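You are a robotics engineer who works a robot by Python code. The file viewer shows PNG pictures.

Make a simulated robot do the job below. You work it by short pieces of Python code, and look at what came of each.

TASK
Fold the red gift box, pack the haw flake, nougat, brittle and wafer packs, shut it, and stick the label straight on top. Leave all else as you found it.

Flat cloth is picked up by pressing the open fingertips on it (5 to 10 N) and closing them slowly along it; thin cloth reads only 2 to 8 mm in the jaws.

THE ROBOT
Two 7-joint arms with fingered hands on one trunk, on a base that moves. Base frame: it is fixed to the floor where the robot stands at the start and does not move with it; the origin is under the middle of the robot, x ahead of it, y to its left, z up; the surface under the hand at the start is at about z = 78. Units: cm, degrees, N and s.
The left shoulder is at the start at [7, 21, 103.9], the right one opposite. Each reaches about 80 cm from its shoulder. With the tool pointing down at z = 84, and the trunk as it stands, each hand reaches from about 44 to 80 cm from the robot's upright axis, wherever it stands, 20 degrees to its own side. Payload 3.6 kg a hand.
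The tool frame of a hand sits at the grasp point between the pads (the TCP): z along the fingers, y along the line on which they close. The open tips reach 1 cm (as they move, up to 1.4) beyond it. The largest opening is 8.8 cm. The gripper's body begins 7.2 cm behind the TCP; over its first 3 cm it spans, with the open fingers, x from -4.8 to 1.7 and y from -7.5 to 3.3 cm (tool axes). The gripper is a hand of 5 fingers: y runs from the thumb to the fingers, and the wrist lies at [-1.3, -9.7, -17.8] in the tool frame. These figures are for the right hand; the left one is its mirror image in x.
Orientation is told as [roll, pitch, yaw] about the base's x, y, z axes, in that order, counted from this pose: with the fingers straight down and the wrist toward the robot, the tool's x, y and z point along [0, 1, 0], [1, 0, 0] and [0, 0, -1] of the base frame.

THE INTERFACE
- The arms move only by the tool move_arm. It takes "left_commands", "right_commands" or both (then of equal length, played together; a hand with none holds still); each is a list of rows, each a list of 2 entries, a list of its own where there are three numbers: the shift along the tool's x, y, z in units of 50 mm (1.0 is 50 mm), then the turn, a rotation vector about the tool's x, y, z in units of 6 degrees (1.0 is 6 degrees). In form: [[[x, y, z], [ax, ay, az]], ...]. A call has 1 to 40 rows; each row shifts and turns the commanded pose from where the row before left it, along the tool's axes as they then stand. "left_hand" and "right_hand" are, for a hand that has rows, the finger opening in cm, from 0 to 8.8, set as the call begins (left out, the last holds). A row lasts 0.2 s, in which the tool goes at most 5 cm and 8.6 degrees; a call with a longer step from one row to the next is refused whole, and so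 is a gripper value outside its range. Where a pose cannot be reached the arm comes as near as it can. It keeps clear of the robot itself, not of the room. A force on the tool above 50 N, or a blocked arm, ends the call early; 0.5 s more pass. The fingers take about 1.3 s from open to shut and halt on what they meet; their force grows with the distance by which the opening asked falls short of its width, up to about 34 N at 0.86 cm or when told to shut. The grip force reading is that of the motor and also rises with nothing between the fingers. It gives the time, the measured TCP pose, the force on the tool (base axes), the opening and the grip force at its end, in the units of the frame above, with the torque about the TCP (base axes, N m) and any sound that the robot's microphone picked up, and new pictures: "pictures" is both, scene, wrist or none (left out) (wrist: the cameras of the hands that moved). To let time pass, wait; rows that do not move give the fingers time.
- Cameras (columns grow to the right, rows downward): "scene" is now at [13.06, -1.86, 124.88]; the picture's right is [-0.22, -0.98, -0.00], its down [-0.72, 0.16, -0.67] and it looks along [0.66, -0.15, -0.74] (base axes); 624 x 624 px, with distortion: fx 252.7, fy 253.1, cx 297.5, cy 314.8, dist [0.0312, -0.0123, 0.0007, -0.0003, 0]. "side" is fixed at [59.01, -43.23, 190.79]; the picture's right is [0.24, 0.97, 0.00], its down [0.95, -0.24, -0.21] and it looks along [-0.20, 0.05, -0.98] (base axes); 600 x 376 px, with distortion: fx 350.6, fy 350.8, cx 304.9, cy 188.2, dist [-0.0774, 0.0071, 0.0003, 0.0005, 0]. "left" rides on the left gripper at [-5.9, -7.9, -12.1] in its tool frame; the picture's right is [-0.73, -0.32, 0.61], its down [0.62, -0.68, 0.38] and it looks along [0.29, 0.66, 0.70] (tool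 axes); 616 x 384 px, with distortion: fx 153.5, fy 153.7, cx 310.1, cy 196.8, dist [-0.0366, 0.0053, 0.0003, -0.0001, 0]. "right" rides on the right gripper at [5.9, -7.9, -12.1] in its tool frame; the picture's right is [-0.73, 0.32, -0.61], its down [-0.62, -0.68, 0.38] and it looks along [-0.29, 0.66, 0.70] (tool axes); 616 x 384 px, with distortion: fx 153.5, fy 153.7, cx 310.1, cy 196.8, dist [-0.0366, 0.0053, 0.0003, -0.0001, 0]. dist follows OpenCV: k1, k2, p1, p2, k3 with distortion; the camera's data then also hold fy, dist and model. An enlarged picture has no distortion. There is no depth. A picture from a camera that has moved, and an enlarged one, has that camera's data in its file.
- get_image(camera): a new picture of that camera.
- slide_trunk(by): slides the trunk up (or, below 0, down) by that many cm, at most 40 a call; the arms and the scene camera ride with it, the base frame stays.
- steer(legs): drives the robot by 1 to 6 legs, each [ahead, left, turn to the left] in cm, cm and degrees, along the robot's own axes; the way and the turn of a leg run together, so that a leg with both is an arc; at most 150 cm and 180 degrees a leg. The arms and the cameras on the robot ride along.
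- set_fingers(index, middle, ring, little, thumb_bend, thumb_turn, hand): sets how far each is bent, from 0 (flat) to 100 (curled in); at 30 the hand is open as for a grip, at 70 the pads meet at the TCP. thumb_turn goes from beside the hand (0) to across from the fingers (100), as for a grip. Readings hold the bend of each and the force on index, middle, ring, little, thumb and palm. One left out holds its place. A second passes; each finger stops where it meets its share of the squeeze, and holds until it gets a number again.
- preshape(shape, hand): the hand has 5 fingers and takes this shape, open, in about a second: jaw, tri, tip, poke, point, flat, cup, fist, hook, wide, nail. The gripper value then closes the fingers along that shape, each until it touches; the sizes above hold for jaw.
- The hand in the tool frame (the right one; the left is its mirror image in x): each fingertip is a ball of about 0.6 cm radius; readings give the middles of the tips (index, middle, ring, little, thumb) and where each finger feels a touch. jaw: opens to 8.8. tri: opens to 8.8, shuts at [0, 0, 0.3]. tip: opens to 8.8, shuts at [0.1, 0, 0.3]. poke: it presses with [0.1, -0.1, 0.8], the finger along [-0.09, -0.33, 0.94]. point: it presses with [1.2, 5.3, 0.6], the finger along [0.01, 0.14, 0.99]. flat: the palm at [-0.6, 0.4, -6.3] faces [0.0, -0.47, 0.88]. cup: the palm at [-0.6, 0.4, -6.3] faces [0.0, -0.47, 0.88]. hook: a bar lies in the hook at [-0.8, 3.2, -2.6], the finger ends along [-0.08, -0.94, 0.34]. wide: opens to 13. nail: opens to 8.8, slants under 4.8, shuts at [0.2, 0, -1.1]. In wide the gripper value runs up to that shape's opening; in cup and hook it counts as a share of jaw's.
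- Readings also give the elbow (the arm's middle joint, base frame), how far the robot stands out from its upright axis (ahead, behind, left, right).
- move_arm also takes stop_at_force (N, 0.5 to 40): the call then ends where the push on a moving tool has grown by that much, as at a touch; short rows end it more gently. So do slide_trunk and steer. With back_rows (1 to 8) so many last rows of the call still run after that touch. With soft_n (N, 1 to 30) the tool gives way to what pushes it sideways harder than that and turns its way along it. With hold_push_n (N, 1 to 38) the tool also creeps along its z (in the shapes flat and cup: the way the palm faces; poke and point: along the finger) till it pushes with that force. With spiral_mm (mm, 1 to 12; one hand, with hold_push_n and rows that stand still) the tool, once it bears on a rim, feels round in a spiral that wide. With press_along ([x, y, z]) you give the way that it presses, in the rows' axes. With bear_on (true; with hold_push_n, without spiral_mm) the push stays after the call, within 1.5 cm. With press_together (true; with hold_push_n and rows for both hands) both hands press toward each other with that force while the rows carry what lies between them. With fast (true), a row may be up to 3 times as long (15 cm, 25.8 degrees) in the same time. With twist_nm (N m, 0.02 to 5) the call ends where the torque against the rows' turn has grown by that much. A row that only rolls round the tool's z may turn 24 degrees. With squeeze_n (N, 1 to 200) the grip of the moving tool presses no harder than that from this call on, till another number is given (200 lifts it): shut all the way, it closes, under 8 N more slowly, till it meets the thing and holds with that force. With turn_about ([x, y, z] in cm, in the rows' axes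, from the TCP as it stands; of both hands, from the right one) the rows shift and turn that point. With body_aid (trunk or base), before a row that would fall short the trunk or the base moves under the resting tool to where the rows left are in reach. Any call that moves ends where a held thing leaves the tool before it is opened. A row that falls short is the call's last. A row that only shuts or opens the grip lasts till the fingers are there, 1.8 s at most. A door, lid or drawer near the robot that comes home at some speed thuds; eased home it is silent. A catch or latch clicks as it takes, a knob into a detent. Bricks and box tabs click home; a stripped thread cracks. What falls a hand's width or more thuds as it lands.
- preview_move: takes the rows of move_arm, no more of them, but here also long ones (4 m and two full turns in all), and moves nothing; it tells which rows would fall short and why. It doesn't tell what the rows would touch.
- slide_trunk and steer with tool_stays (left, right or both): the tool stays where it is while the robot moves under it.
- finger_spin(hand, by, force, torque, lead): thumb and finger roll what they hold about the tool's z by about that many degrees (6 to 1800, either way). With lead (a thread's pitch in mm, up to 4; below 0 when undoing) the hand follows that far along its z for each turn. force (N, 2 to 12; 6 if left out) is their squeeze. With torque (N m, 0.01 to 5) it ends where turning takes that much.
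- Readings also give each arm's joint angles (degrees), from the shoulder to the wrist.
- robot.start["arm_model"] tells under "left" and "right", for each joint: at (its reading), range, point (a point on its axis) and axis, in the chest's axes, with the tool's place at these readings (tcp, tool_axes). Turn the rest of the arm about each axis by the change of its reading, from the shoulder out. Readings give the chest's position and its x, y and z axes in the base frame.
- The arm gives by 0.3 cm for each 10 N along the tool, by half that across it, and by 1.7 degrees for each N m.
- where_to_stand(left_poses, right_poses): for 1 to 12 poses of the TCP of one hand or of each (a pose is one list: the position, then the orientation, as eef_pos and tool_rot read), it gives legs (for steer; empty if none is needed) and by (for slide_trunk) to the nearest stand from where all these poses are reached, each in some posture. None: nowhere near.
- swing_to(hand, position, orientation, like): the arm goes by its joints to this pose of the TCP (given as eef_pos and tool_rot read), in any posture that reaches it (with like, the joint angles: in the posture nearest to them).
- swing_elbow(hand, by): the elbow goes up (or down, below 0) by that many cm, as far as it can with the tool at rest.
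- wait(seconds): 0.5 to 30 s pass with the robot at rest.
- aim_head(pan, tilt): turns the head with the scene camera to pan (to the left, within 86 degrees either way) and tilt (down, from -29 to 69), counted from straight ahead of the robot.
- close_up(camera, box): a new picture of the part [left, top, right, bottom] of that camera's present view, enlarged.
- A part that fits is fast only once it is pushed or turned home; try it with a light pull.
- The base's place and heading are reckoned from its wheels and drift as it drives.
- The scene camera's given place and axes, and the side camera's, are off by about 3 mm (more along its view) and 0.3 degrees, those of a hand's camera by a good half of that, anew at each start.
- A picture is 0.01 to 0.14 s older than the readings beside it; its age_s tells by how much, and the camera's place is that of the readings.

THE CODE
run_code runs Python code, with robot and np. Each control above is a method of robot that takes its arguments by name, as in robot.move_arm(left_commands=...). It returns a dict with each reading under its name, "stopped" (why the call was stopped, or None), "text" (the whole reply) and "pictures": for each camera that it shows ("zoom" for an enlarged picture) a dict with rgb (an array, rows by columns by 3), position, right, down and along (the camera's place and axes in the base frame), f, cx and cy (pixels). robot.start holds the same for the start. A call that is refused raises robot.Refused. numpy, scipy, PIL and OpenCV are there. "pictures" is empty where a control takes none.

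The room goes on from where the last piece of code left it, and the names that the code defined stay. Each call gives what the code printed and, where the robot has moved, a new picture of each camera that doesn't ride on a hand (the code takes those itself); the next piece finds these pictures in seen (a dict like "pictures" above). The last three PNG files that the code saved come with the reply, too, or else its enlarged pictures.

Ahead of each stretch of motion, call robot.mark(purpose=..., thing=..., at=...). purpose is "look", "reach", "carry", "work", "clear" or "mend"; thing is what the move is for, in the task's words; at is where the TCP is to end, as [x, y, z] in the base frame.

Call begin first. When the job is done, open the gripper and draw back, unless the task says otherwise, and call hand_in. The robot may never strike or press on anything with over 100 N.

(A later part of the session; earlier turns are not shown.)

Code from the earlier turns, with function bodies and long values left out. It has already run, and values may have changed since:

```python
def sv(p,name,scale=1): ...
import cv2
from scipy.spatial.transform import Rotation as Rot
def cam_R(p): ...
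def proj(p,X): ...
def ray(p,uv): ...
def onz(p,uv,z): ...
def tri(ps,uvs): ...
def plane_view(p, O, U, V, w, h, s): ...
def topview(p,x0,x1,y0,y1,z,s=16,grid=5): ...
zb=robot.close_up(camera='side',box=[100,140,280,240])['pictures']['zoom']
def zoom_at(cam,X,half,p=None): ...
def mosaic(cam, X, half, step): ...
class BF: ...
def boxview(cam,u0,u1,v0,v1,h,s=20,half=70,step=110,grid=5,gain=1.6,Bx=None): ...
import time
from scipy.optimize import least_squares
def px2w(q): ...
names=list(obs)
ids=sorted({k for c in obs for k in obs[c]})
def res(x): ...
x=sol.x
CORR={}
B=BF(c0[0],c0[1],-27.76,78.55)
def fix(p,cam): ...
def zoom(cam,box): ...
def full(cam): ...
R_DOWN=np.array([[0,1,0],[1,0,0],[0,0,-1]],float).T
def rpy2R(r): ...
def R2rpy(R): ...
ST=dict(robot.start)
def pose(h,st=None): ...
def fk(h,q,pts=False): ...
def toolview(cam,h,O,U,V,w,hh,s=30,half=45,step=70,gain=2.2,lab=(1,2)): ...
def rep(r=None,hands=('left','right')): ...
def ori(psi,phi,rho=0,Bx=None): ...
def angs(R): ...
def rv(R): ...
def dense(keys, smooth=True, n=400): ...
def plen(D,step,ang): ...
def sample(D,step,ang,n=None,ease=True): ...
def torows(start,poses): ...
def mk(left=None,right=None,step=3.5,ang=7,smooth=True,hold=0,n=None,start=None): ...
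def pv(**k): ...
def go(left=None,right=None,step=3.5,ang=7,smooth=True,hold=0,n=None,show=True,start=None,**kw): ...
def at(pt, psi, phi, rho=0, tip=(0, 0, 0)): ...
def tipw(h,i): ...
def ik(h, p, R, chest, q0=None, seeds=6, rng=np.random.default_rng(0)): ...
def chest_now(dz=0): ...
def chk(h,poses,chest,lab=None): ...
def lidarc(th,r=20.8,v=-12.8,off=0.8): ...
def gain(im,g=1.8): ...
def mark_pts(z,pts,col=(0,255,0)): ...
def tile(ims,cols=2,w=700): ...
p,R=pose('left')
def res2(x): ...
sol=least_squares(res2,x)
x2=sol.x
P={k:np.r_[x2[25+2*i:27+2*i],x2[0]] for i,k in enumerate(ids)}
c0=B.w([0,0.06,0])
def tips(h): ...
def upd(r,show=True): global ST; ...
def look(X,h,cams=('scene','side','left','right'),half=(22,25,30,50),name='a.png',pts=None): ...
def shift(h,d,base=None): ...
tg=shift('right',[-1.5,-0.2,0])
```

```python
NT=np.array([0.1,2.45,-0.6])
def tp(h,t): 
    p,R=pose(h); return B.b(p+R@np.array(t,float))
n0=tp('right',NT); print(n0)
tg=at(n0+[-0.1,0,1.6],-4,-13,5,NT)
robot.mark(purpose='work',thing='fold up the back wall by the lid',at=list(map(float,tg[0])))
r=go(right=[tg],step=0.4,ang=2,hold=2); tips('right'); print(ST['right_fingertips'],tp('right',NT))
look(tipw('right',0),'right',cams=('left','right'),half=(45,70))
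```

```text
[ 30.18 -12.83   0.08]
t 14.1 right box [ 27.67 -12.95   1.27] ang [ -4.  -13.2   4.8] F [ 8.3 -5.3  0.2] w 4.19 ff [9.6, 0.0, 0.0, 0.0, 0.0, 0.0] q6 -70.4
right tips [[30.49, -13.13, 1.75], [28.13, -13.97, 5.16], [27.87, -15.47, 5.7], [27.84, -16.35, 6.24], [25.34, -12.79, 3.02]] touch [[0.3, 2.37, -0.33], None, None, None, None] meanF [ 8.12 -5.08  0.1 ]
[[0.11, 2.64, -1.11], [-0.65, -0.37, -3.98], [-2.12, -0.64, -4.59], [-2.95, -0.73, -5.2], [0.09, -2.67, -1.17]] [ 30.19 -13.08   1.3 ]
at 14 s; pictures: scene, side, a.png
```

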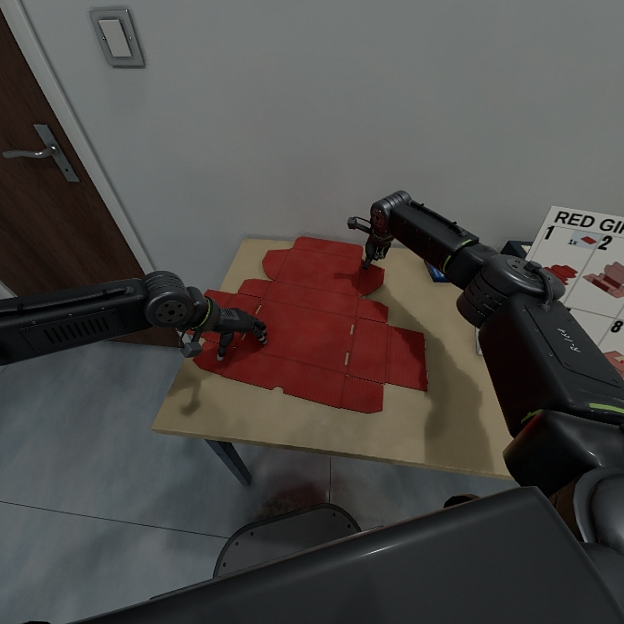

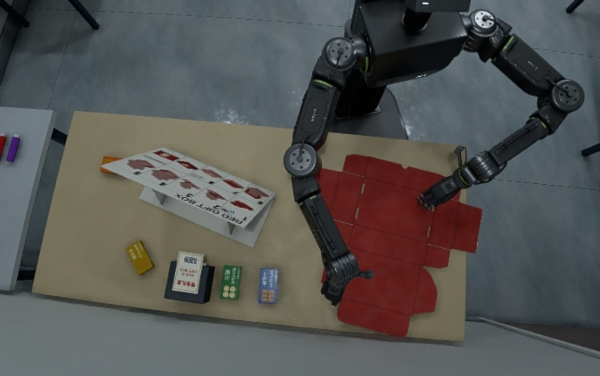

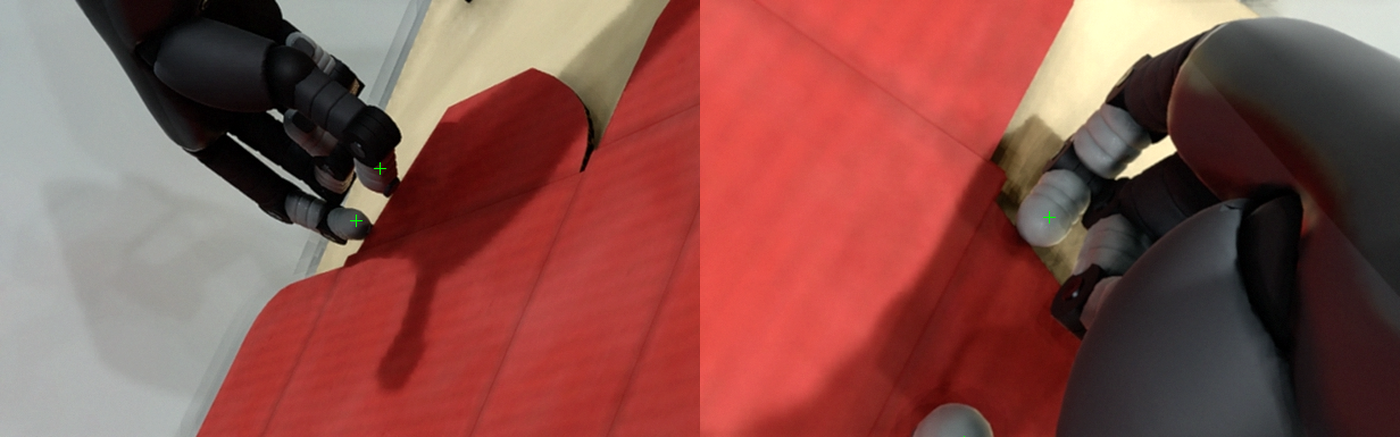

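```python
FU,FV,HW=8.1,12.65,7.45
def rot_about(P,o,ax,a):
    return (np.asarray(P,float)-o)@Rot.from_rotvec(np.asarray(ax,float)*np.radians(a)).as_matrix().T+o
A0=dict(front=0,back=0,lid=0,tuck=0,dl=0,dr=0,efl=0,efr=0,ebl=0,ebr=0,ol=0,orr=0,il=0,ir=0)
def model(A):
    A={**A0,**A}; out={}
    def P3(L): return np.array([[a,b,0] for a,b in L],float)
    Tf=lambda P: rot_about(P,[-FU,0,0],[0,1,0],A['front'])
    Tb=lambda P: rot_about(P,[FU,0,0],[0,-1,0],A['back'])
    Tl=lambda P: Tb(rot_about(P,[15.55,0,0],[0,-1,0],A['lid']))
    out['floor']=P3([(-FU,-FV),(FU,-FV),(FU,FV),(-FU,FV)])
    out['front']=Tf(P3([(-FU,-12.38),(-15.52,-12.38),(-15.52,-1.05),(-14.5,0),(-15.52,1.05),(-15.52,12.38),(-FU,12.38)]))
    out['back']=Tb(P3([(FU,-12.38),(15.55,-12.38),(15.55,12.38),(FU,12.38)]))
    out['lid']=Tl(P3([(15.55,-11.6),(31.3,-11.6),(31.3,11.6),(15.55,11.6)]))
    out['tuck']=Tl(rot_about(P3([(31.3,-11.05),(35.9,-11.05),(37.5,-10.4),(38.2,-8.8),(38.2,8.8),(37.5,10.4),(35.9,11.05),(31.3,11.05)]),[31.3,0,0],[0,-1,0],A['tuck']))
    for s,k in((1,'l'),(-1,'r')):
        out['d'+k]=Tl(rot_about(P3([(u,s*v) for u,v in[(15.75,11.6),(16.15,13.1),(17.15,14.6),(18.55,15.9),(20.3,17.1),(22.4,18.15),(28.48,18.15),(30.7,11.6)]]),[0,s*11.6,0],[s,0,0],A['d'+k]))
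        ear=[(8.35,12.38),(8.35,19.6),(8.75,20.0),(13.8,20.0),(15.0,17.5),(15.3,12.38)]
        out['eb'+k]=Tb(rot_about(P3([(u,s*v) for u,v in ear]),[0,s*12.38,0],[s,0,0],A['eb'+k]))
        out['ef'+k]=Tf(rot_about(P3([(-u,s*v) for u,v in ear]),[0,s*12.38,0],[s,0,0],A['ef'+k]))
        To=lambda P: rot_about(P,[0,s*FV,0],[s,0,0],A['ol' if s>0 else 'orr'])
        ia=A['i'+k]; Ts=lambda P: To(rot_about(P,[0,s*20.2,0],[s,0,0],ia/2))
        out['o'+k]=To(P3([(-8.2,s*FV),(-8.2,s*20.2),(8.2,s*20.2),(8.2,s*FV)]))
        out['i'+k]=Ts(rot_about(P3([(-7.8,s*20.85),(-7.57,s*28.23),(7.57,s*28.23),(7.8,s*20.85)]),[0,s*20.85,0],[s,0,0],ia/2))
    return out
def overlay(z,A,only=None,g=1.8,Bx=None):
    Bx=Bx or B; im=gain(z['rgb'],g).copy()
    for k,P in model(A).items():
        if only and k not in only: continue
        P=np.vstack([P,P[:1]]); Pd=np.vstack([np.linspace(P[i],P[i+1],6) for i in range(len(P)-1)]); W=Bx.w(Pd)
        if ((W-z['position'])@z['along']).min()<1: continue
        cv2.polylines(im,[np.round(proj(z,W)*16).astype(np.int32)],False,(0,255,255),1,cv2.LINE_AA,4)
    return im
SL=np.array([[4.3,12.02],[-4.25,12.02],[4.3,-12.02],[-4.25,-12.02]])
def slotfit(cam='side',apply=False):
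    s=20; im=boxview(cam,-9,9,-15,15,-0.1,s=s,half=50,step=80,grid=0,gain=1).astype(float)
    m=(im[...,1]>0.6*im[...,0])&(im[...,1]>60)&(im[...,2]<0.85*im[...,1])
    n,lab,stt,cen=cv2.connectedComponentsWithStats(m.astype(np.uint8)); A=[];C=[]
    for i in range(1,n):
        q=np.array([9-cen[i][1]/s,15-cen[i][0]/s]); j=np.argmin(np.linalg.norm(SL-q,axis=1))
        if np.linalg.norm(SL[j]-q)<2.5 and 58<stt[i][3]<74 and stt[i][2]<20: A.append(SL[j]);C.append(q)
    A=np.array(A);C=np.array(C); 
    if len(A)<2: print('slots',len(A)); return
    a=A-A.mean(0);c=C-C.mean(0); th=np.arctan2((a[:,0]*c[:,1]-a[:,1]*c[:,0]).sum(),(a*c).sum())
    Rm=np.array([[np.cos(th),-np.sin(th)],[np.sin(th),np.cos(th)]]); t=C.mean(0)-Rm@A.mean(0)
    print(cam,len(A),'slots: shift',t.round(2),'turn %.2f'%np.degrees(th))
    if apply: o=B.w([t[0],t[1],0]); B.set(o[0],o[1],B.a+np.degrees(th))
slotfit('scene'); slotfit('side',True)
def boxpics(A,name='a.png',c=(8,0,6),hs=125,hd=95,only=None):
    tile([overlay(zoom_at('scene',B.w(c),hs),A,only),overlay(zoom_at('side',B.w(c),hd*1.4),A,only)],w=800).save(name)
boxpics(dict(back=3),c=(12,0,0))
print(tp('right',NT))
```

```text
scene 2 slots: shift [-0.3   0.01] turn -0.82
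side 3 slots: shift [-0.15  0.01] turn -0.61
[ 30.47 -12.76   1.3 ]
at 14 s; pictures: a.png
```

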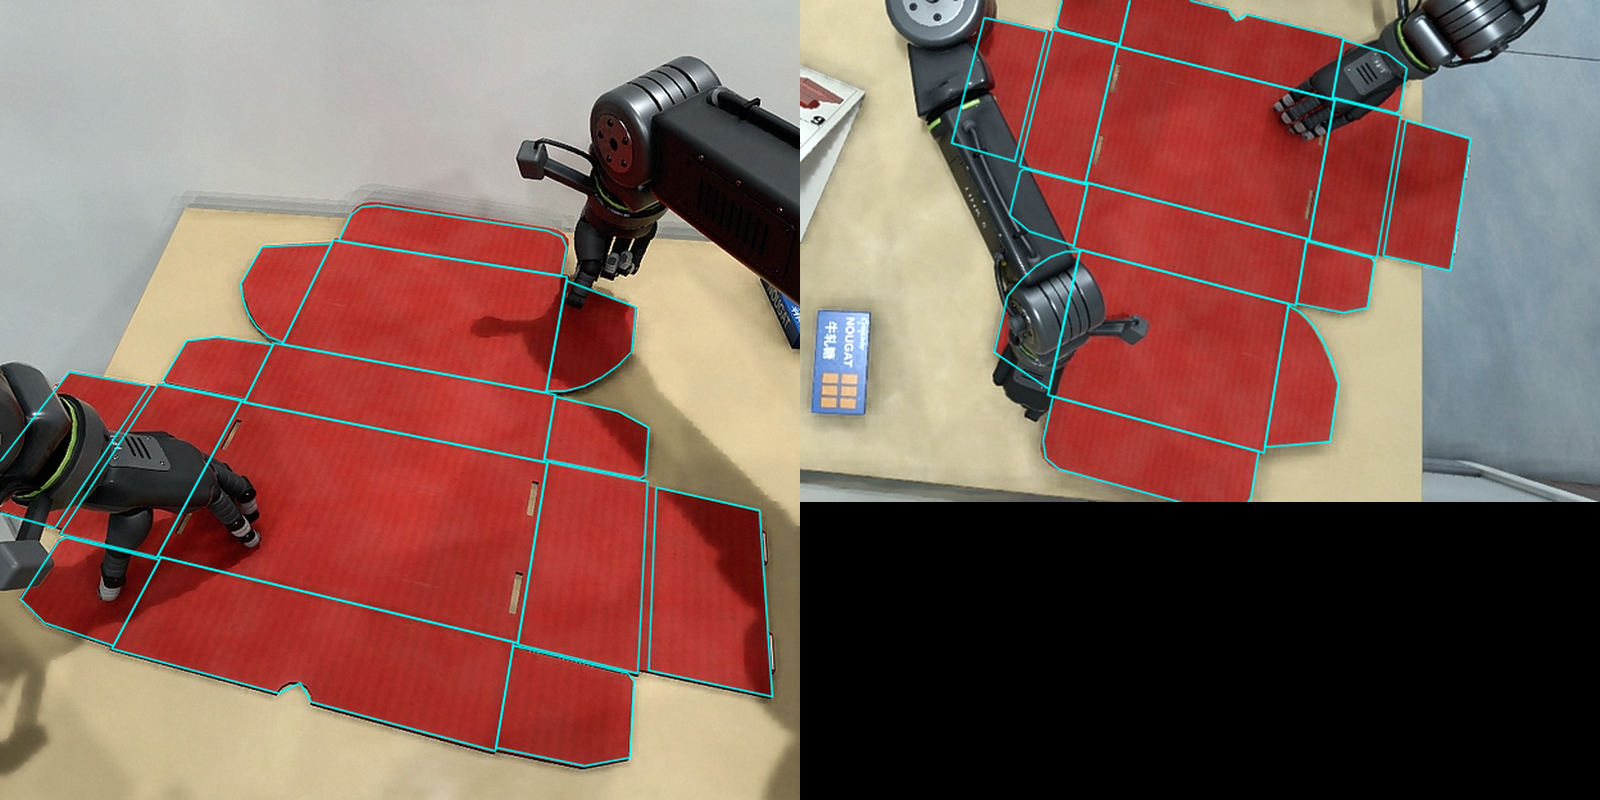

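```python
def arc(h,o,ax,angles,base=None,rotfrac=1.0,tip=(0,0,0)):
    # poses that turn the hand's point tip about the box-frame axis (o, ax)
    p,R=base or pose(h); O=B.w(o); a=B.R@np.array(ax,float); t=p+R@np.array(tip,float); out=[]
    for an in angles:
        Q=Rot.from_rotvec(a*np.radians(an)).as_matrix(); R2=Rot.from_rotvec(a*np.radians(an*rotfrac)).as_matrix()@R
        out.append((O+Q@(t-O)-R2@np.array(tip,float),R2))
    return out
CT=np.array([0.3,2.37,-0.33]); c=tp('right',CT); print(c, np.degrees(np.arctan2(c[2]+.1,c[0]-15.55)))
d=B.R@np.array([-(c[0]-15.55),2.0,-(c[2]+.1)]); d/=np.linalg.norm(d); pa=pose('right')[1].T@d; print(pa)
ks=arc('right',[15.55,0,-0.1],[0,-1,0],np.linspace(5,26,5))
robot.mark(purpose='work',thing='raise the lid off the table',at=list(map(float,ks[-1][0])))
r=go(right=ks,step=0.7,ang=2.5,hold=2,hold_push_n=4,press_along=list(map(float,pa))); tips('right'); c=tp('right',CT); al=np.degrees(np.arctan2(c[2]+.1,c[0]-15.55)); print(c,al,np.hypot(c[2]+.1,c[0]-15.55))
boxpics(dict(lid=al),c=(12,0,0))
```

```text
[ 30.35 -12.53   1.07] 4.532632983541551
[ 0.05 -0.95  0.31]
t 17.1 right box [ 26.72 -12.46   6.8 ] ang [-3.7 12.3  6.4] F [ 4.5 -2.4  0.5] w 4.13 ff [5.0, 0.0, 0.0, 0.0, 0.1, 0.1] q6 -67.5
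right tips [[29.06, -12.63, 8.45], [25.46, -13.47, 10.51], [25.01, -14.97, 10.89], [24.75, -15.85, 11.37], [23.86, -12.32, 7.38]] touch [[0.32, 2.39, -0.47], None, None, None, None] meanF [ 5.08 -2.4   0.21]
[ 28.97 -12.35   7.66] 30.031422729132874 15.501219076393108
at 17 s; pictures: scene, side, a.png
```

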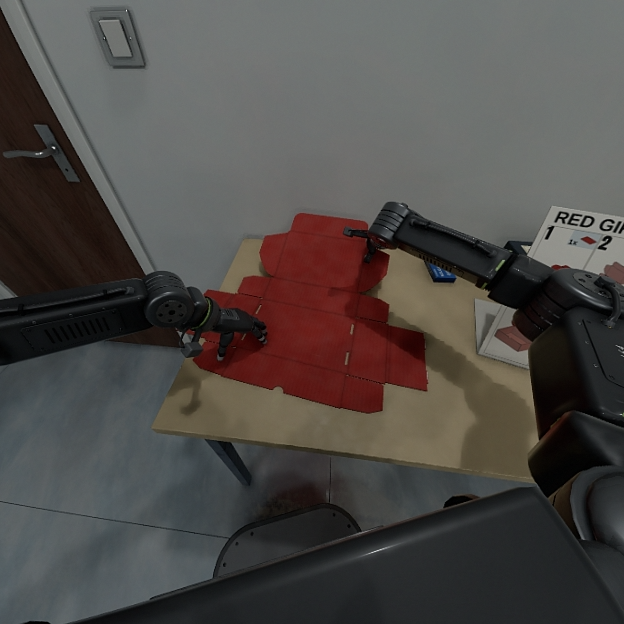

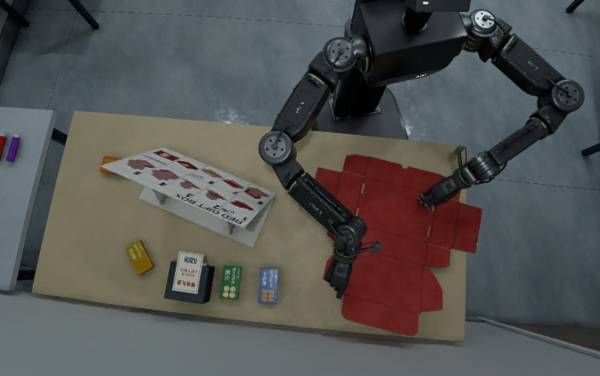

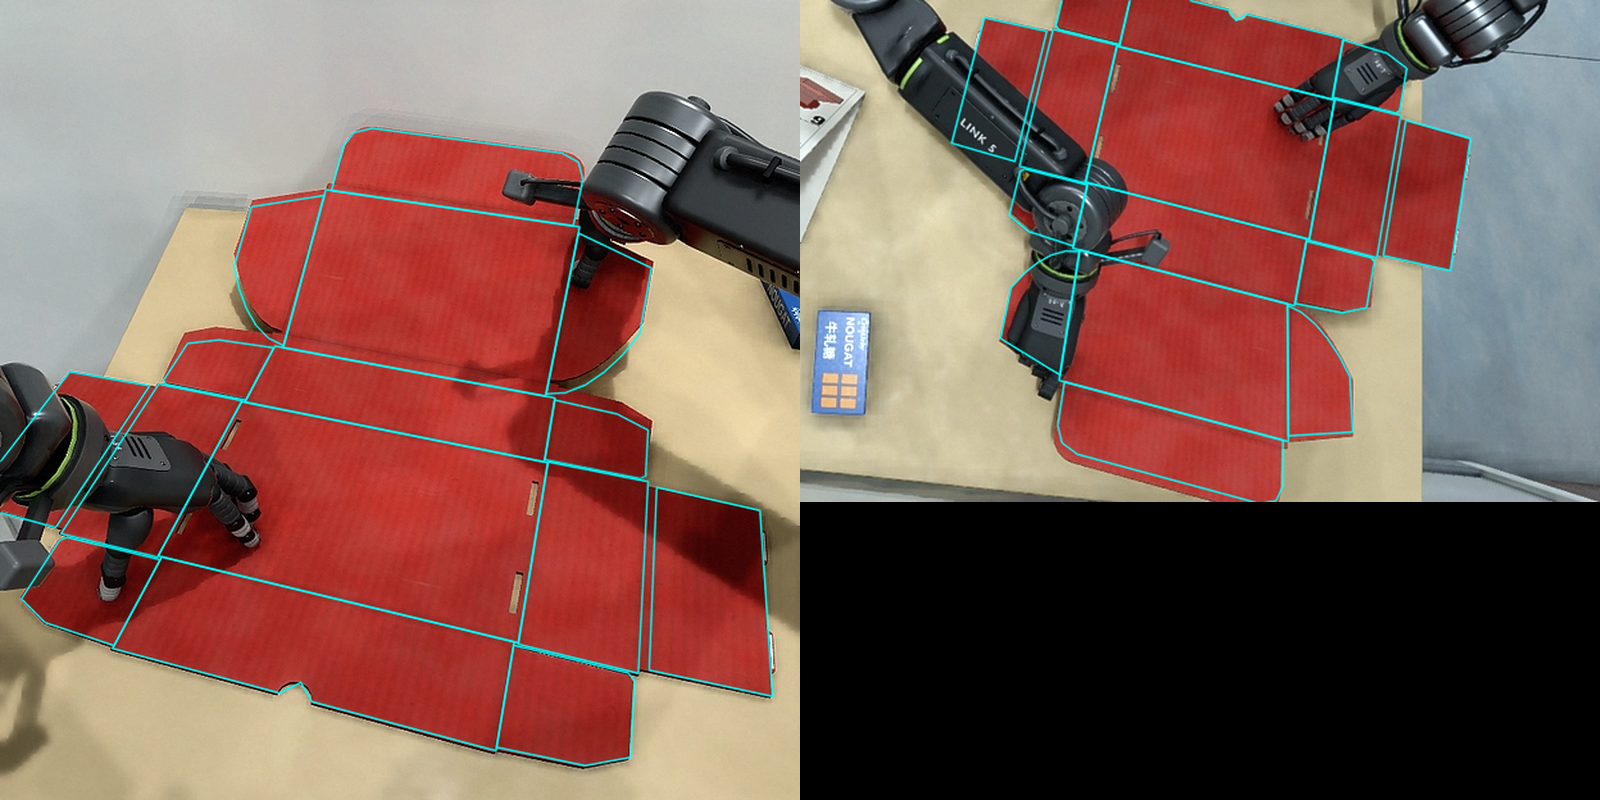

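```python
from scipy.optimize import minimize
def masks(z):
    im=z['rgb'].astype(float); r,g,b=im[...,0],im[...,1],im[...,2]
    red=(r>1.9*g)&(r>1.9*b)&(r>22)
    bg=(r<1.45*g)&(g>52)
    return red.astype(np.float32)-bg.astype(np.float32)
def sil(z,A,Bx,ss=2):
    h,w=z['rgb'].shape[:2]; m=np.zeros((h,w),np.uint8)
    for k,P in model(A).items():
        cv2.fillPoly(m,[np.round(proj(z,Bx.w(P))*16).astype(np.int32)],255,cv2.LINE_AA,4)
    return m.astype(np.float32)/255
def fitbox(A,free,pose_free=False,zs=None,c=(8,0,6),hs=135,hd=135,armask=True):
    zs=zs or [zoom_at('scene',B.w(c),hs),zoom_at('side',B.w(c),hd)]; M=[masks(z) for z in zs]
    if armask:
        for z,m in zip(zs,M):
            for h in('left','right'):
                C=np.array(ST['chest axes']).T; Ps=fk(h,ST[h+'_joint angles'],True)[2]@C.T+ST['chest position']; p,R=pose(h)
                pts=[Ps[1],Ps[3],Ps[5],p+R@[-1.3 if h=='right' else 1.3,0,-5]]
                for a,b in zip(pts[:-1],pts[1:]):
                    for t in np.linspace(0,1,12):
                        X=a+(b-a)*t; dd=(X-z['position'])@z['along']
                        if dd>8:
                            q=proj(z,X)[0]
                            if np.abs(q).max()<3000:
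                                t_=np.zeros(m.shape,np.uint8); cv2.circle(t_,(int(q[0]),int(q[1])),int(z['f']*7/dd),1,-1); m[(t_>0)&(m<0)]=0
    def un(x):
        A2={**A,**dict(zip(free,x))}; Bx=B
        if pose_free: o=B.w([x[-3]/4,x[-2]/4,0]); Bx=BF(o[0],o[1],B.a+x[-1],B.z)
        return A2,Bx
    def f(x):
        A2,Bx=un(x); return -sum((sil(z,A2,Bx)*m).sum()*w for z,m,w in zip(zs,M,(1,2,1,1)))
    x0=np.array([A.get(k,0) for k in free]+([0,0,0] if pose_free else []),float)
    for sc in (6,2):
        s=minimize(f,x0,method='Nelder-Mead',options=dict(initial_simplex=np.vstack([x0,x0+sc*np.eye(len(x0))]),xatol=0.15,fatol=3,maxfev=220*len(x0)//2+100)); x0=s.x
    A2,Bx=un(x0); print({k:round(float(A2[k]),1) for k in free}, 'pose shift',(x0[-3:]/[4,4,1]).round(2) if pose_free else '')
    return A2,Bx,zs
def show(A,Bx,zs,name='a.png',only=None,w=800): tile([overlay(z,A,only,Bx=Bx) for z in zs],w=w).save(name)
t0=time.time(); A,Bx,zs=fitbox(dict(back=10,lid=15),['back','lid','tuck','dr'],True); print(time.time()-t0); show(A,Bx,zs); slotfit('side'); rep()
```

```text
{'back': 10.4, 'lid': 15.1, 'tuck': -1.3, 'dr': 8.3} pose shift [-0.03 -0.02 -0.2 ]
7.220427513122559
side 2 slots: shift [-0.01  0.03] turn 0.07
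t 17.1 left box [-8.51 10.45  1.13] ang [-44.5  -1.9   0.2] F [-3.8  1.3 11.7] w 8.79 ff [0.0, 11.5, 0.0, 0.0, 0.0, 0.0] q6 -43.9
t 17.1 right box [ 26.72 -12.46   6.8 ] ang [-3.7 12.3  6.4] F [ 4.5 -2.4  0.5] w 4.13 ff [5.0, 0.0, 0.0, 0.0, 0.1, 0.1] q6 -67.5
at 17 s; pictures: a.png
```

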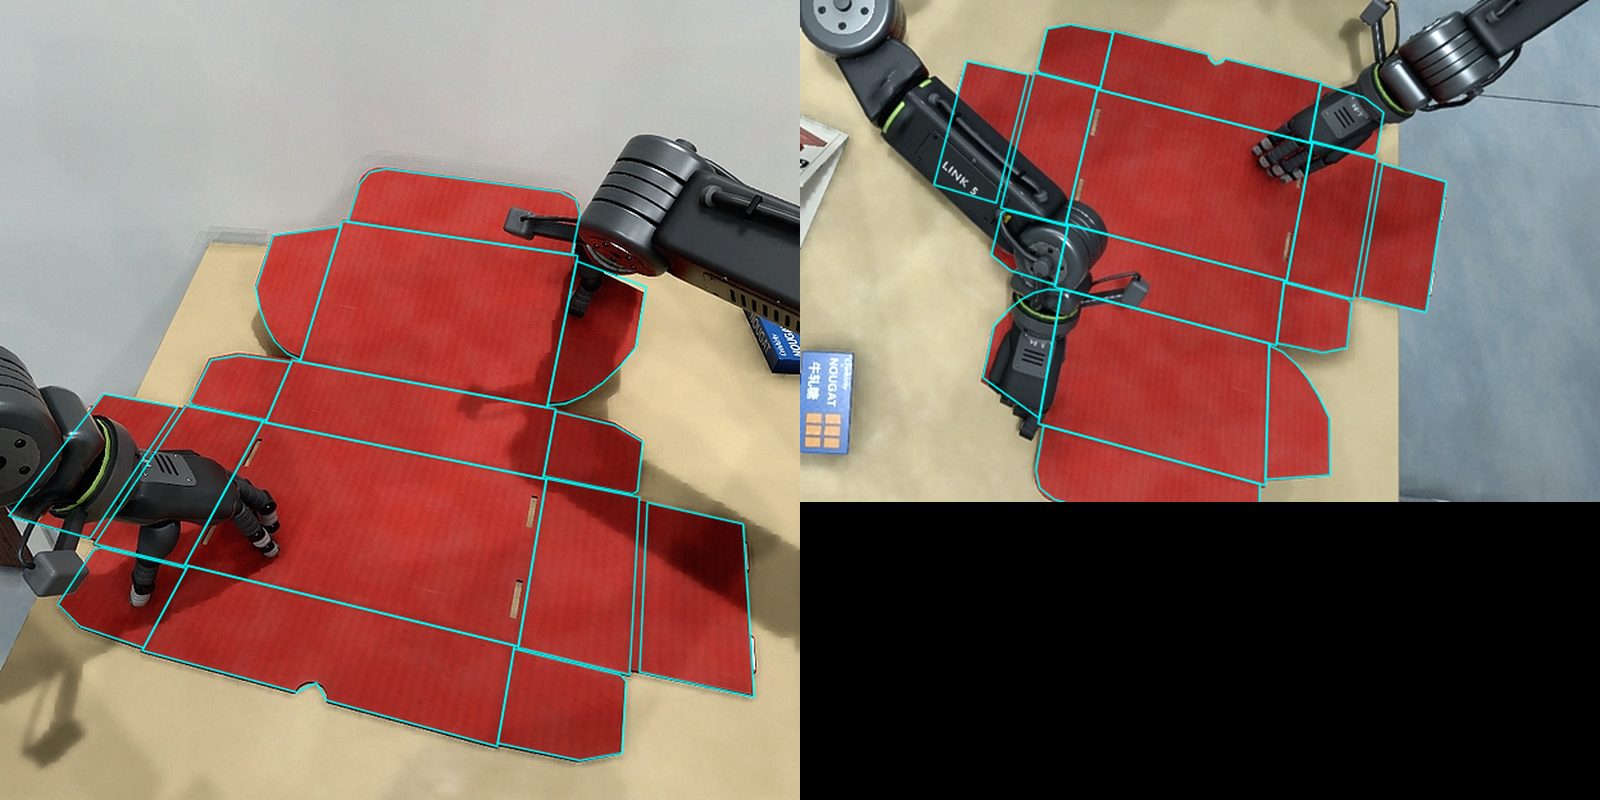

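```python
def chord():
    c=tp('right',CT); return c,np.degrees(np.arctan2(c[2]+.1,c[0]-FU)),np.hypot(c[2]+.1,c[0]-FU)
c,th,rad=chord(); print(c,th,rad)
def seg(dth,frac,F):
    c,th,rad=chord(); ks=arc('right',[FU,0,-0.1],[0,-1,0],np.linspace(dth/5,dth,5),rotfrac=frac,tip=CT)
    m=np.radians(th+dth/2); d=B.R@np.array([-np.cos(m),0.2,-np.sin(m)]); d/=np.linalg.norm(d)
    pa=Rot.from_rotvec(B.R@[0,-1,0]*np.radians(dth/2*frac)).as_matrix()@pose('right')[1]
    return ks,list(map(float,pa.T@d))
ks,pa=seg(25,0.5,3); pv(right=ks)
robot.mark(purpose='work',thing='fold up the back wall',at=list(map(float,ks[-1][0])))
r=go(right=ks,step=0.9,ang=2.5,hold=3,hold_push_n=3.2,press_along=pa); tips('right'); print(chord())
A,Bx,zs=fitbox(dict(back=32,lid=18,dr=8),['back','lid','dr'],True); show(A,Bx,zs); rep(hands=['left'])
```

```text
[ 28.97 -12.35   7.66] 20.39135118051916 22.26547159903214
every row is in reach
right fingertips at the last pose, as now bent (base frame): [[64.2, -32.8, 94.8], [60.4, -31.8, 96.0], [59.3, -32.8, 96.3], [58.5, -33.4, 96.7], [60.1, -30.2, 92.6]]
t 20.8 right box [ 20.57 -12.18  13.86] ang [-3.5 24.7  7.2] F [ 0.3 -0.1  0.3] w 4.12 ff [0.0, 0.1, 0.0, 0.0, 0.1, 0.1] q6 -80.1
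right tips [[22.46, -12.34, 15.91], [18.55, -13.2, 17.22], [18.03, -14.71, 17.49], [17.69, -15.59, 17.91], [17.65, -12.06, 13.81]] touch None meanF [-0.29 -0.05  0.05]
(array([ 22.58, -12.05,  15.18]), np.float64(46.543834741401696), np.float64(21.052392623170732))
{'back': -0.2, 'lid': 0.5, 'dr': 7.4} pose shift [-0.03 -0.03 -0.25]
t 20.8 left box [-8.44 10.24  1.18] ang [-44.5  -1.8   0.2] F [-0.7 -1.  13. ] w 8.77 ff [0.0, 11.8, 0.1, 0.1, 0.0, 0.1] q6 -43.8
at 21 s; pictures: scene, side, a.png
```

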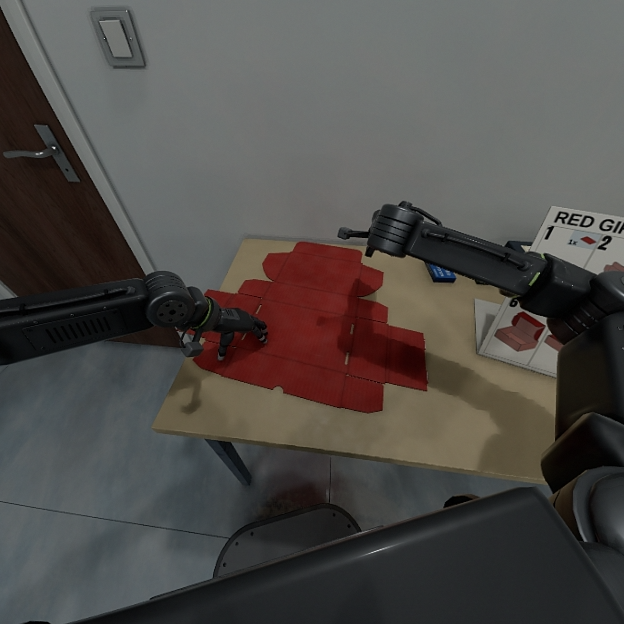

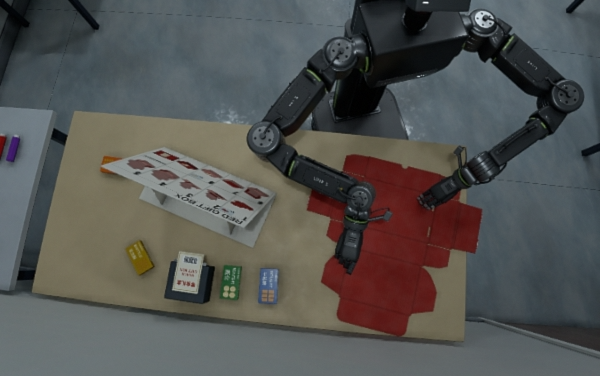

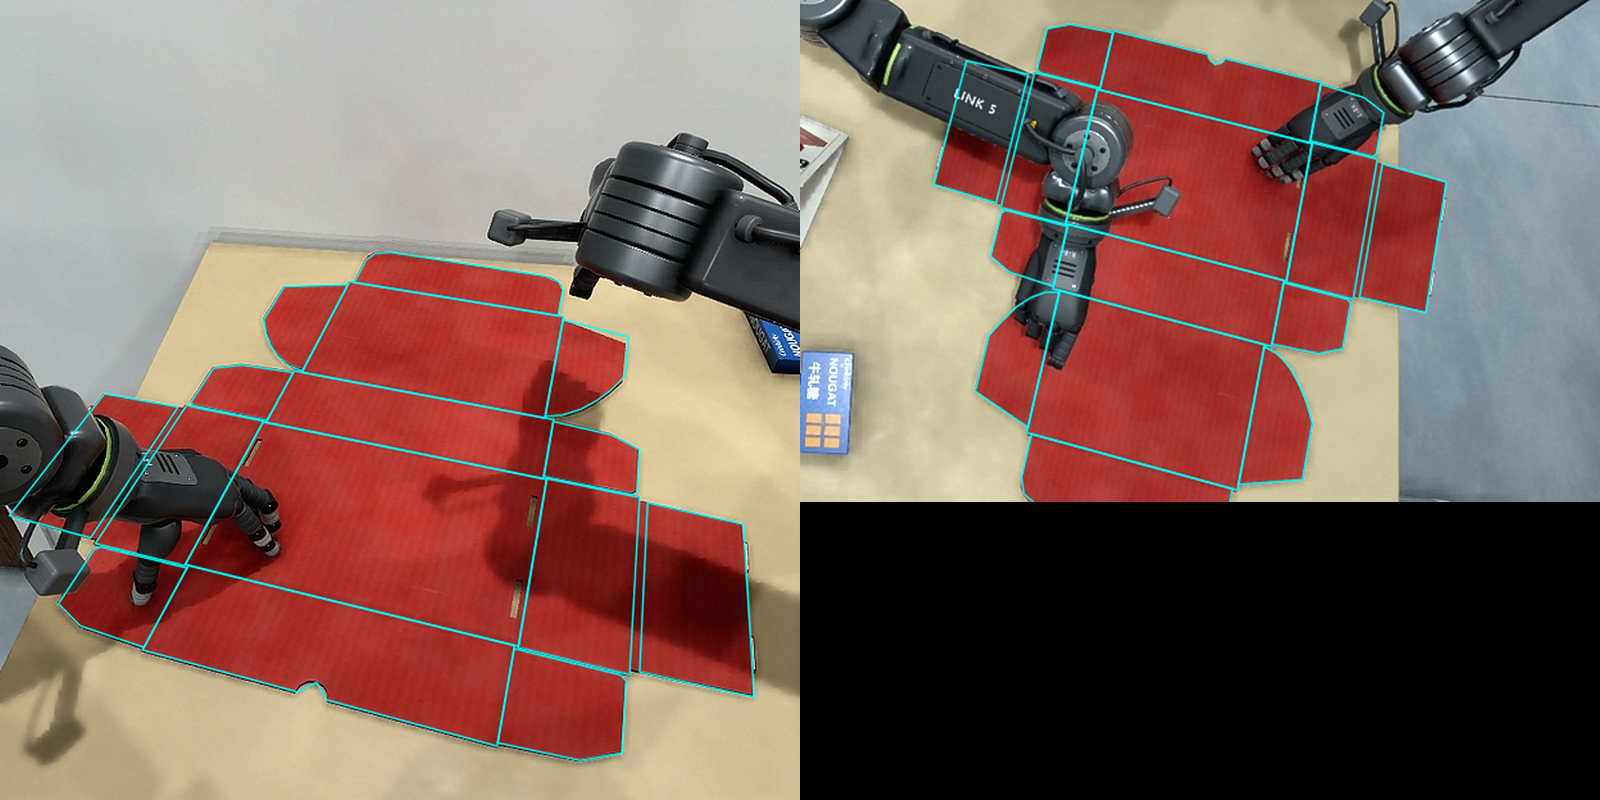

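```python
print([k for k in ST if 'sound' in k or 'hear' in k], ST['text'][-300:])
s0=fix(robot.start['pictures']['side'],'side')
sd=full('side')
def corner_pic(): 
    zs=[zoom('side',[440,128,500,166]),zoom('side',[45,93,105,131]),zoom('side',[435,320,495,358]),zoom('side',[5,273,65,311])]; tile([gain(z['rgb'],1.5) for z in zs],w=600).save('a.png'); return zs
zc=corner_pic()
def Rax(z,y):
    z=np.array(z,float);z/=np.linalg.norm(z);y=np.array(y,float);y-=z*(y@z);y/=np.linalg.norm(y); return np.array([np.cross(y,z),y,z]).T
def atR(pt,Rb,tip=(0,0,0),Bx=None):
    Bx=Bx or B; R=Bx.R@Rb; return (Bx.w(pt)-R@np.array(tip,float),R)
def Rb(psi,phi,rho=0): return Rot.from_euler('ZYX',[psi,-phi,rho],degrees=True).as_matrix()@R_DOWN
def rotb(ax,a): return Rot.from_rotvec(np.array(ax,float)*np.radians(a)).as_matrix()
o=B.w([-16.5,0,0]); B2=BF(o[0],o[1],B.a,B.z)
IJ=(0.5,4.9,0.2); MJL=(0.87,4.95,0.31); MJR=(-0.87,4.95,0.31); TN=(0.1,-2.67,-1.17)
RU=Rax([0,1,-0.15],[0,0,-1])
K={'right':{'under':atR([21.5,-12.5,2.5],RU,IJ,B2),'b60':atR([15.5,-12.5,11.3],rotb([0,-1,0],50)@RU,IJ,B2),'b115':atR([3,-12.5,12.6],rotb([0,-1,0],75)@RU,IJ,B2),
 'f0':atR([-14.3,-5,-1],Rb(20,35),TN,B2),'f120':atR([-5.5,-5,6],Rb(20,10),TN,B2),
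 'side0':atR([-6,-25,-1],Rax([1,0.2,-0.2],[0,0,-1]),IJ,B2),'side90':atR([-5,-13.5,12],Rax([1,0.2,-0.3],[0,-1,0]),IJ,B2),'sidepinch':atR([0,-12.3,3],Rb(90,0),(0,0,0),B2),'hold':atR([0,0,0.6],Rb(70,5),MJR,B2),'ear':atR([-9,-17,4],Rb(20,0),(0,0,0),B2)},
 'left':{'drag0':atR([12,7.7,0.7],Rb(-45,0),MJL,B2),'tilt':atR([-13.5,3,-1],Rb(-55,0),MJL,B2),'hold':atR([-1,0,0.6],Rb(-80,10),MJL,B2),'sidepinch':atR([0,12.3,3],Rb(-90,0),(0,0,0),B2),'side0':atR([0,26,-1],Rb(-90,50),TN,B2)}}
for D in (52,58,64):
  for dz in (0,10,20):
    o=B2.w([-D,0,0]); ch=(np.array([o[0],o[1],103.85+dz]),B2.R); out=[]
    for h in K:
        for k,(p,R) in K[h].items():
            q,e,m=ik(h,p,R,ch,None,seeds=3); out.append('%s:%s %d'%(h[0],k,m-10*e))
    print(D,dz,' | '.join(out))
```

```text
[]  the tool's z of: [0.0, -160.0]
trunk travel left (down, up): [-57.4, 36.6]
robot x, y, heading: [-0.06, -0.14, -0.2]
stands out: [65.2, 26.7, 44.1, 52.8]
chest position: [0.35, -0.06, 103.71]
chest axes: [[1.0, 0.0, -0.0016], [0.0, 1.0, 0.0005], [0.0016, -0.0005, 1.0]]
head pan, tilt: [-12.7, 47.6]
52 0 r:under -35 | r:b60 37 | r:b115 21 | r:f0 3 | r:f120 19 | r:side0 5 | r:side90 5 | r:sidepinch 21 | r:hold 34 | r:ear 8 | l:drag0 31 | l:tilt 3 | l:hold 33 | l:sidepinch 21 | l:side0 -4
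52 10 r:under -41 | r:b60 44 | r:b115 31 | r:f0 20 | r:f120 19 | r:side0 1 | r:side90 14 | r:sidepinch 25 | r:hold 37 | r:ear 14 | l:drag0 36 | l:tilt 14 | l:hold 38 | l:sidepinch 25 | l:side0 -21
52 20 r:under -64 | r:b60 47 | r:b115 47 | r:f0 39 | r:f120 24 | r:side0 31 | r:side90 19 | r:sidepinch 27 | r:hold 42 | r:ear 27 | l:drag0 43 | l:tilt 30 | l:hold 45 | l:sidepinch 29 | l:side0 -46
58 0 r:under -71 | r:b60 32 | r:b115 34 | r:f0 13 | r:f120 23 | r:side0 17 | r:side90 6 | r:sidepinch 16 | r:hold 32 | r:ear 21 | l:drag0 31 | l:tilt 15 | l:hold 30 | l:sidepinch 16 | l:side0 -24
58 10 r:under -82 | r:b60 37 | r:b115 44 | r:f0 28 | r:f120 25 | r:side0 26 | r:side90 13 | r:sidepinch 20 | r:hold 36 | r:ear 27 | l:drag0 39 | l:tilt 25 | l:hold 35 | l:sidepinch 20 | l:side0 -42
58 20 r:under -105 | r:b60 35 | r:b115 57 | r:f0 42 | r:f120 31 | r:side0 42 | r:side90 17 | r:sidepinch 20 | r:hold 40 | r:ear 34 | l:drag0 22 | l:tilt 40 | l:hold 35 | l:sidepinch 20 | l:side0 -71
64 0 r:under -113 | r:b60 25 | r:b115 50 | r:f0 24 | r:f120 27 | r:side0 24 | r:side90 7 | r:sidepinch 9 | r:hold 29 | r:ear 25 | l:drag0 22 | l:tilt 29 | l:hold 24 | l:sidepinch 7 | l:side0 -48
64 10 r:under -126 | r:b60 4 | r:b115 55 | r:f0 38 | r:f120 30 | r:side0 16 | r:side90 14 | r:sidepinch 4 | r:hold 31 | r:ear 30 | l:drag0 -2 | l:tilt 35 | l:hold 25 | l:sidepinch 5 | l:side0 -69
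64 20 r:under -148 | r:b60 -19 | r:b115 44 | r:f0 48 | r:f120 38 | r:side0 16 | r:side90 18 | r:sidepinch -15 | r:hold 23 | r:ear 36 | l:drag0 -30 | l:tilt 42 | l:hold 0 | l:sidepinch -15 | l:side0 -101
at 21 s; pictures: a.png
```

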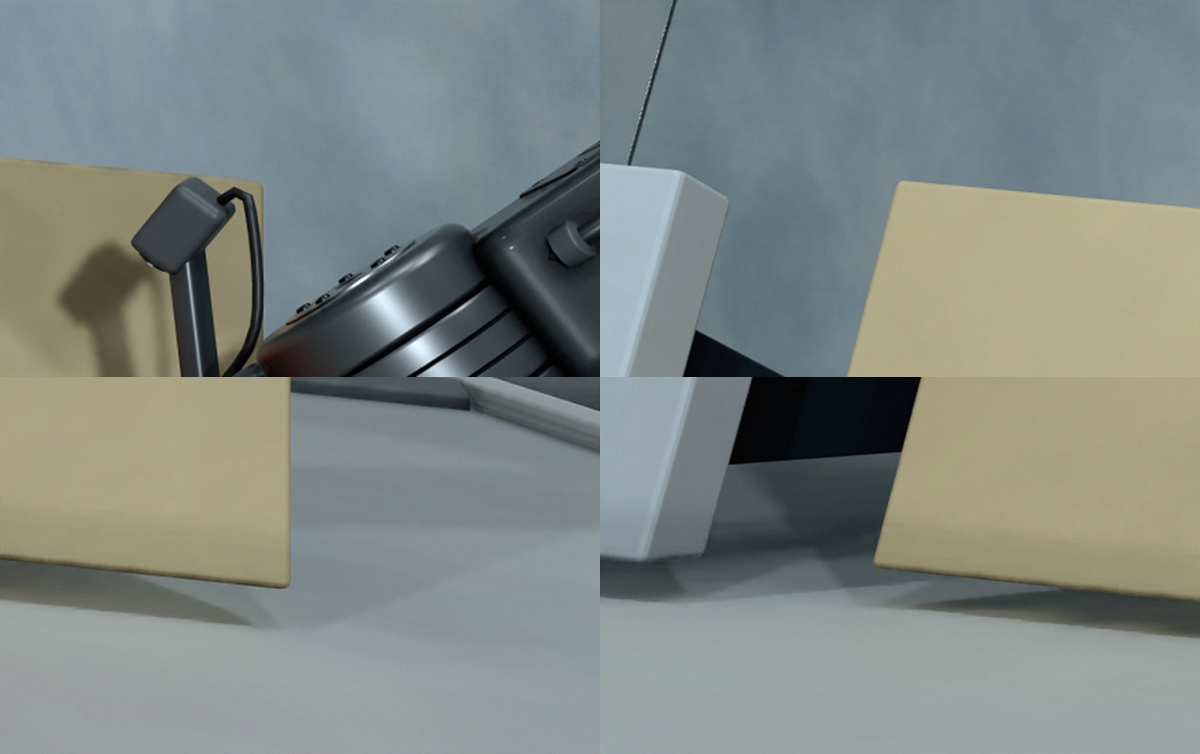

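```python
px=[(262,182),(899-600,181),(289,588-377),(874-600,566-377)]
TC=np.array([onz(z,[q[0]*z['rgb'].shape[1]/600,q[1]*z['rgb'].shape[1]/600],78.0)[0] for z,q in zip(zc,px)]); print(TC, B2.b(TC))
def edge_u(v,Bx):
    a,b=Bx.b(TC[0]),Bx.b(TC[1]); return a[0]+(v-a[1])*(b[0]-a[0])/(b[1]-a[1])
print([round(edge_u(v,B2),1) for v in(20,12.6,0,-12.6,-24,-28)])
IT=(0.14,4.9,0.15)
HS=lambda dip,be,yaw=0: rotb([0,0,1],-yaw)@rotb([0,1,0],be)@Rax([0,np.cos(np.radians(dip)),-np.sin(np.radians(dip))],[1,0,0])
K={'right':{'u0':atR([20.5,-14.3,3.5],HS(25,25),IT,B2),'u0b':atR([20.5,-14.3,3.5],HS(25,25,15),IT,B2),'b60':atR([15,-14.3,10.5],HS(25,15),IT,B2),'b115':atR([3.5,-14.3,12],HS(25,0),IT,B2),
 'f0':atR([-14.3,-5,-1],Rb(10,35),TN,B2),'f120':atR([-5.5,-5,6],Rb(20,10),TN,B2),
 'side0':atR([-6.3,-26.5,-1],Rb(40,35),TN,B2),'side90':atR([-6,-13.5,14],Rb(50,20),TN,B2),'side2a':atR([-5,-7,5],Rb(60,5),TN,B2),'pre':atR([0,-14,5],Rb(80,35),(0,-5,0),B2),'sidepinch':atR([0,-12.3,3],Rb(90,0),(0,0,0),B2),'hold':atR([0,0,0.6],Rb(70,5),MJR,B2)},
 'left':{'drag0':atR([12,7.7,0.7],Rb(-45,0),MJL,B2),'tilt':atR([-13.5,3,-1],Rb(-55,0),MJL,B2),'hold':atR([-1,0,0.6],Rb(-80,10),MJL,B2)}}
for D,dz in ((48,15),(50,20),(52,10),(52,17),(55,12)):
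    o=B2.w([-D,0,0]); ch=(np.array([o[0],o[1],103.85+dz]),B2.R); out=[]
    for h in K:
        for k,(p,R) in K[h].items():
            q,e,m=ik(h,p,R,ch,None,seeds=3); out.append('%s:%s %d'%(h[0],k,m-10*e))
    print(D,dz,' | '.join(out))
```

```text
[[  34.36   20.05   78.  ]
 [ -12.47 -111.85   78.  ]
 [  94.6    -1.31   78.  ]
 [  47.75 -133.24   78.  ]] [[ -11.41   19.76   -0.23]
 [  10.06 -118.55   -0.23]
 [  51.75   29.59   -0.23]
 [  73.21 -108.76   -0.23]]
[np.float64(-11.4), np.float64(-10.3), np.float64(-8.3), np.float64(-6.4), np.float64(-4.6), np.float64(-4.0)]
48 15 r:u0 27 | r:u0b 48 | r:b60 40 | r:b115 33 | r:f0 27 | r:f120 16 | r:side0 45 | r:side90 16 | r:side2a 34 | r:pre 31 | r:sidepinch 29 | r:hold 40 | l:drag0 39 | l:tilt 15 | l:hold 43
50 20 r:u0 -5 | r:u0b 37 | r:b60 39 | r:b115 45 | r:f0 33 | r:f120 22 | r:side0 55 | r:side90 25 | r:side2a 42 | r:pre 38 | r:sidepinch 29 | r:hold 42 | l:drag0 44 | l:tilt 27 | l:hold 44
52 10 r:u0 21 | r:u0b 44 | r:b60 34 | r:b115 35 | r:f0 21 | r:f120 19 | r:side0 42 | r:side90 20 | r:side2a 36 | r:pre 27 | r:sidepinch 25 | r:hold 37 | l:drag0 36 | l:tilt 14 | l:hold 38
52 17 r:u0 -7 | r:u0b 35 | r:b60 36 | r:b115 44 | r:f0 31 | r:f120 22 | r:side0 56 | r:side90 26 | r:side2a 40 | r:pre 22 | r:sidepinch 27 | r:hold 40 | l:drag0 40 | l:tilt 24 | l:hold 42
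55 12 r:u0 -12 | r:u0b 30 | r:b60 33 | r:b115 44 | r:f0 28 | r:f120 23 | r:side0 51 | r:side90 28 | r:side2a 38 | r:pre 21 | r:sidepinch 23 | r:hold 37 | l:drag0 37 | l:tilt 22 | l:hold 39
at 21 s; pictures: none, as the robot has not moved
```

```python
zbf=fix(zb,'side'); sc0=fix(robot.start['pictures']['scene'],'scene')
BL=onz(zbf,[1176/2,393/2],78.3)[0]; BR=onz(zbf,[443/2,97/2],78.3)[0]
TL,e=tri([zbf,sc0],[(968/2,622/2),(553,206)]); print(BL,BR,TL,e); TR=TL+BR-BL; print(TR,proj(zbf,TR)*2)
BK=[onz(zbf,[1028/2,754/2],78.2)[0],onz(zbf,[271/2,432/2],78.2)[0]]; print(BK)
BOARD=np.array([BL+(BR-BL)*a+(TL-BL)*b for a in np.linspace(0,1,22) for b in np.linspace(0,1,16)])
print(B2.b([BL,BR,TL,TR]))
def armpts(h,q=None,chest=None):
    chest=chest or chest_now(); q=q if q is not None else ST[h+'_joint angles']; p,R,Ps,_=fk(h,q,True); Ps=Ps@chest[1].T+chest[0]; p=chest[1]@p+chest[0]
    return np.vstack([np.linspace(Ps[1],Ps[3],8),np.linspace(Ps[3],Ps[5],8),np.linspace(Ps[5],p,6)])
def leg(x,y,hd):
    x0,y0,h0=ST['robot x, y, heading']; d=Rot.from_euler('z',-h0,degrees=True).as_matrix()[:2,:2]@[x-x0,y-y0]; t=np.radians(hd-h0)
    V=np.eye(2) if abs(t)<1e-4 else np.array([[np.sin(t),-(1-np.cos(t))],[1-np.cos(t),np.sin(t)]])/t
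    a=np.linalg.solve(V,d); return [float(a[0]),float(a[1]),float(hd-h0)]
def legpose(l,f):
    x0,y0,h0=ST['robot x, y, heading']; t=np.radians(l[2]*f)
    V=np.eye(2) if abs(t)<1e-4 else np.array([[np.sin(t),-(1-np.cos(t))],[1-np.cos(t),np.sin(t)]])/t
    d=Rot.from_euler('z',h0,degrees=True).as_matrix()[:2,:2]@V@(np.array(l[:2])*f); return x0+d[0],y0+d[1],h0+l[2]*f
def ride(Pts,l,f):
    x0,y0,h0=ST['robot x, y, heading']; x,y,h=legpose(l,f); return (Pts-[x0,y0,0])@Rot.from_euler('z',h-h0,degrees=True).as_matrix().T+[x,y,0]
from scipy.spatial.distance import cdist
o=B2.w([-52,0,0]); l=leg(o[0],o[1],B2.a); print(l)
print([round(cdist(ride(armpts('right'),l,f),BOARD).min(),1) for f in np.linspace(0,1,6)])
```

```text
[ 34.64 -47.13  78.3 ] [  9.92 -80.97  78.3 ] [ 47.   -56.05 104.62] [0.14, 0.14]
[ 22.29 -89.9  104.62] [[  6.35 220.77]]
[array([ 50.59, -58.29,  78.2 ]), array([ 25.52, -92.33,  78.2 ])]
[[ 20.75 -39.22   0.07]
 [ 15.09 -80.74   0.07]
 [ 35.87 -41.2   26.39]
 [ 30.21 -82.72  26.39]]
[-15.962119158592625, 18.96272029558112, -28.170257226808026]
[np.float64(18.2), np.float64(23.0), np.float64(19.0), np.float64(16.2), np.float64(16.1), np.float64(18.6)]
at 21 s; pictures: none, as the robot has not moved
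```

```python
robot.mark(purpose='reach',thing='stand square to the red gift box',at=list(map(float,pose('left')[0])))
r=upd(robot.slide_trunk(by=13,tool_stays='both'))
r=upd(robot.steer(legs=[leg(o[0],o[1],B2.a)],tool_stays='left')); print(ST['robot x, y, heading'],ST['chest position'],ST.get('left_still pressing with'))
r=upd(robot.aim_head(pan=0,tilt=45),False)
```

```text
t 23.4 left box [-8.41 10.2   1.2 ] ang [-44.4  -1.7   0.1] F [ 0.6 -0.5 13. ] w 8.8 ff [0.0, 13.0, 0.0, 0.0, 0.1, 0.1] q6 -31.8
t 23.4 right box [ 20.59 -12.22  13.84] ang [-3.5 24.7  7.2] F [-0.4  0.   0.3] w 4.12 ff [0.0, 0.1, 0.0, 0.1, 0.0, 0.0] q6 -71.2
t 29.9 left box [-8.22  9.96  1.1 ] ang [-44.7  -1.8   0.2] F [-3.6  0.9 12.6] w 8.8 ff [0.0, 11.5, 0.1, 0.0, 0.0, 0.1] q6 -31.5
t 29.9 right box [ -6.41 -31.14  14.  ] ang [-31.7  24.9   7.2] F [0.3 0.9 0.3] w 4.12 ff [0.1, 0.0, 0.0, 0.0, 0.0, 0.1] q6 -71.4
[-10.65, 21.54, -28.2] [-10.67, 21.59, 116.66] 12
at 31 s; pictures: scene, side
```

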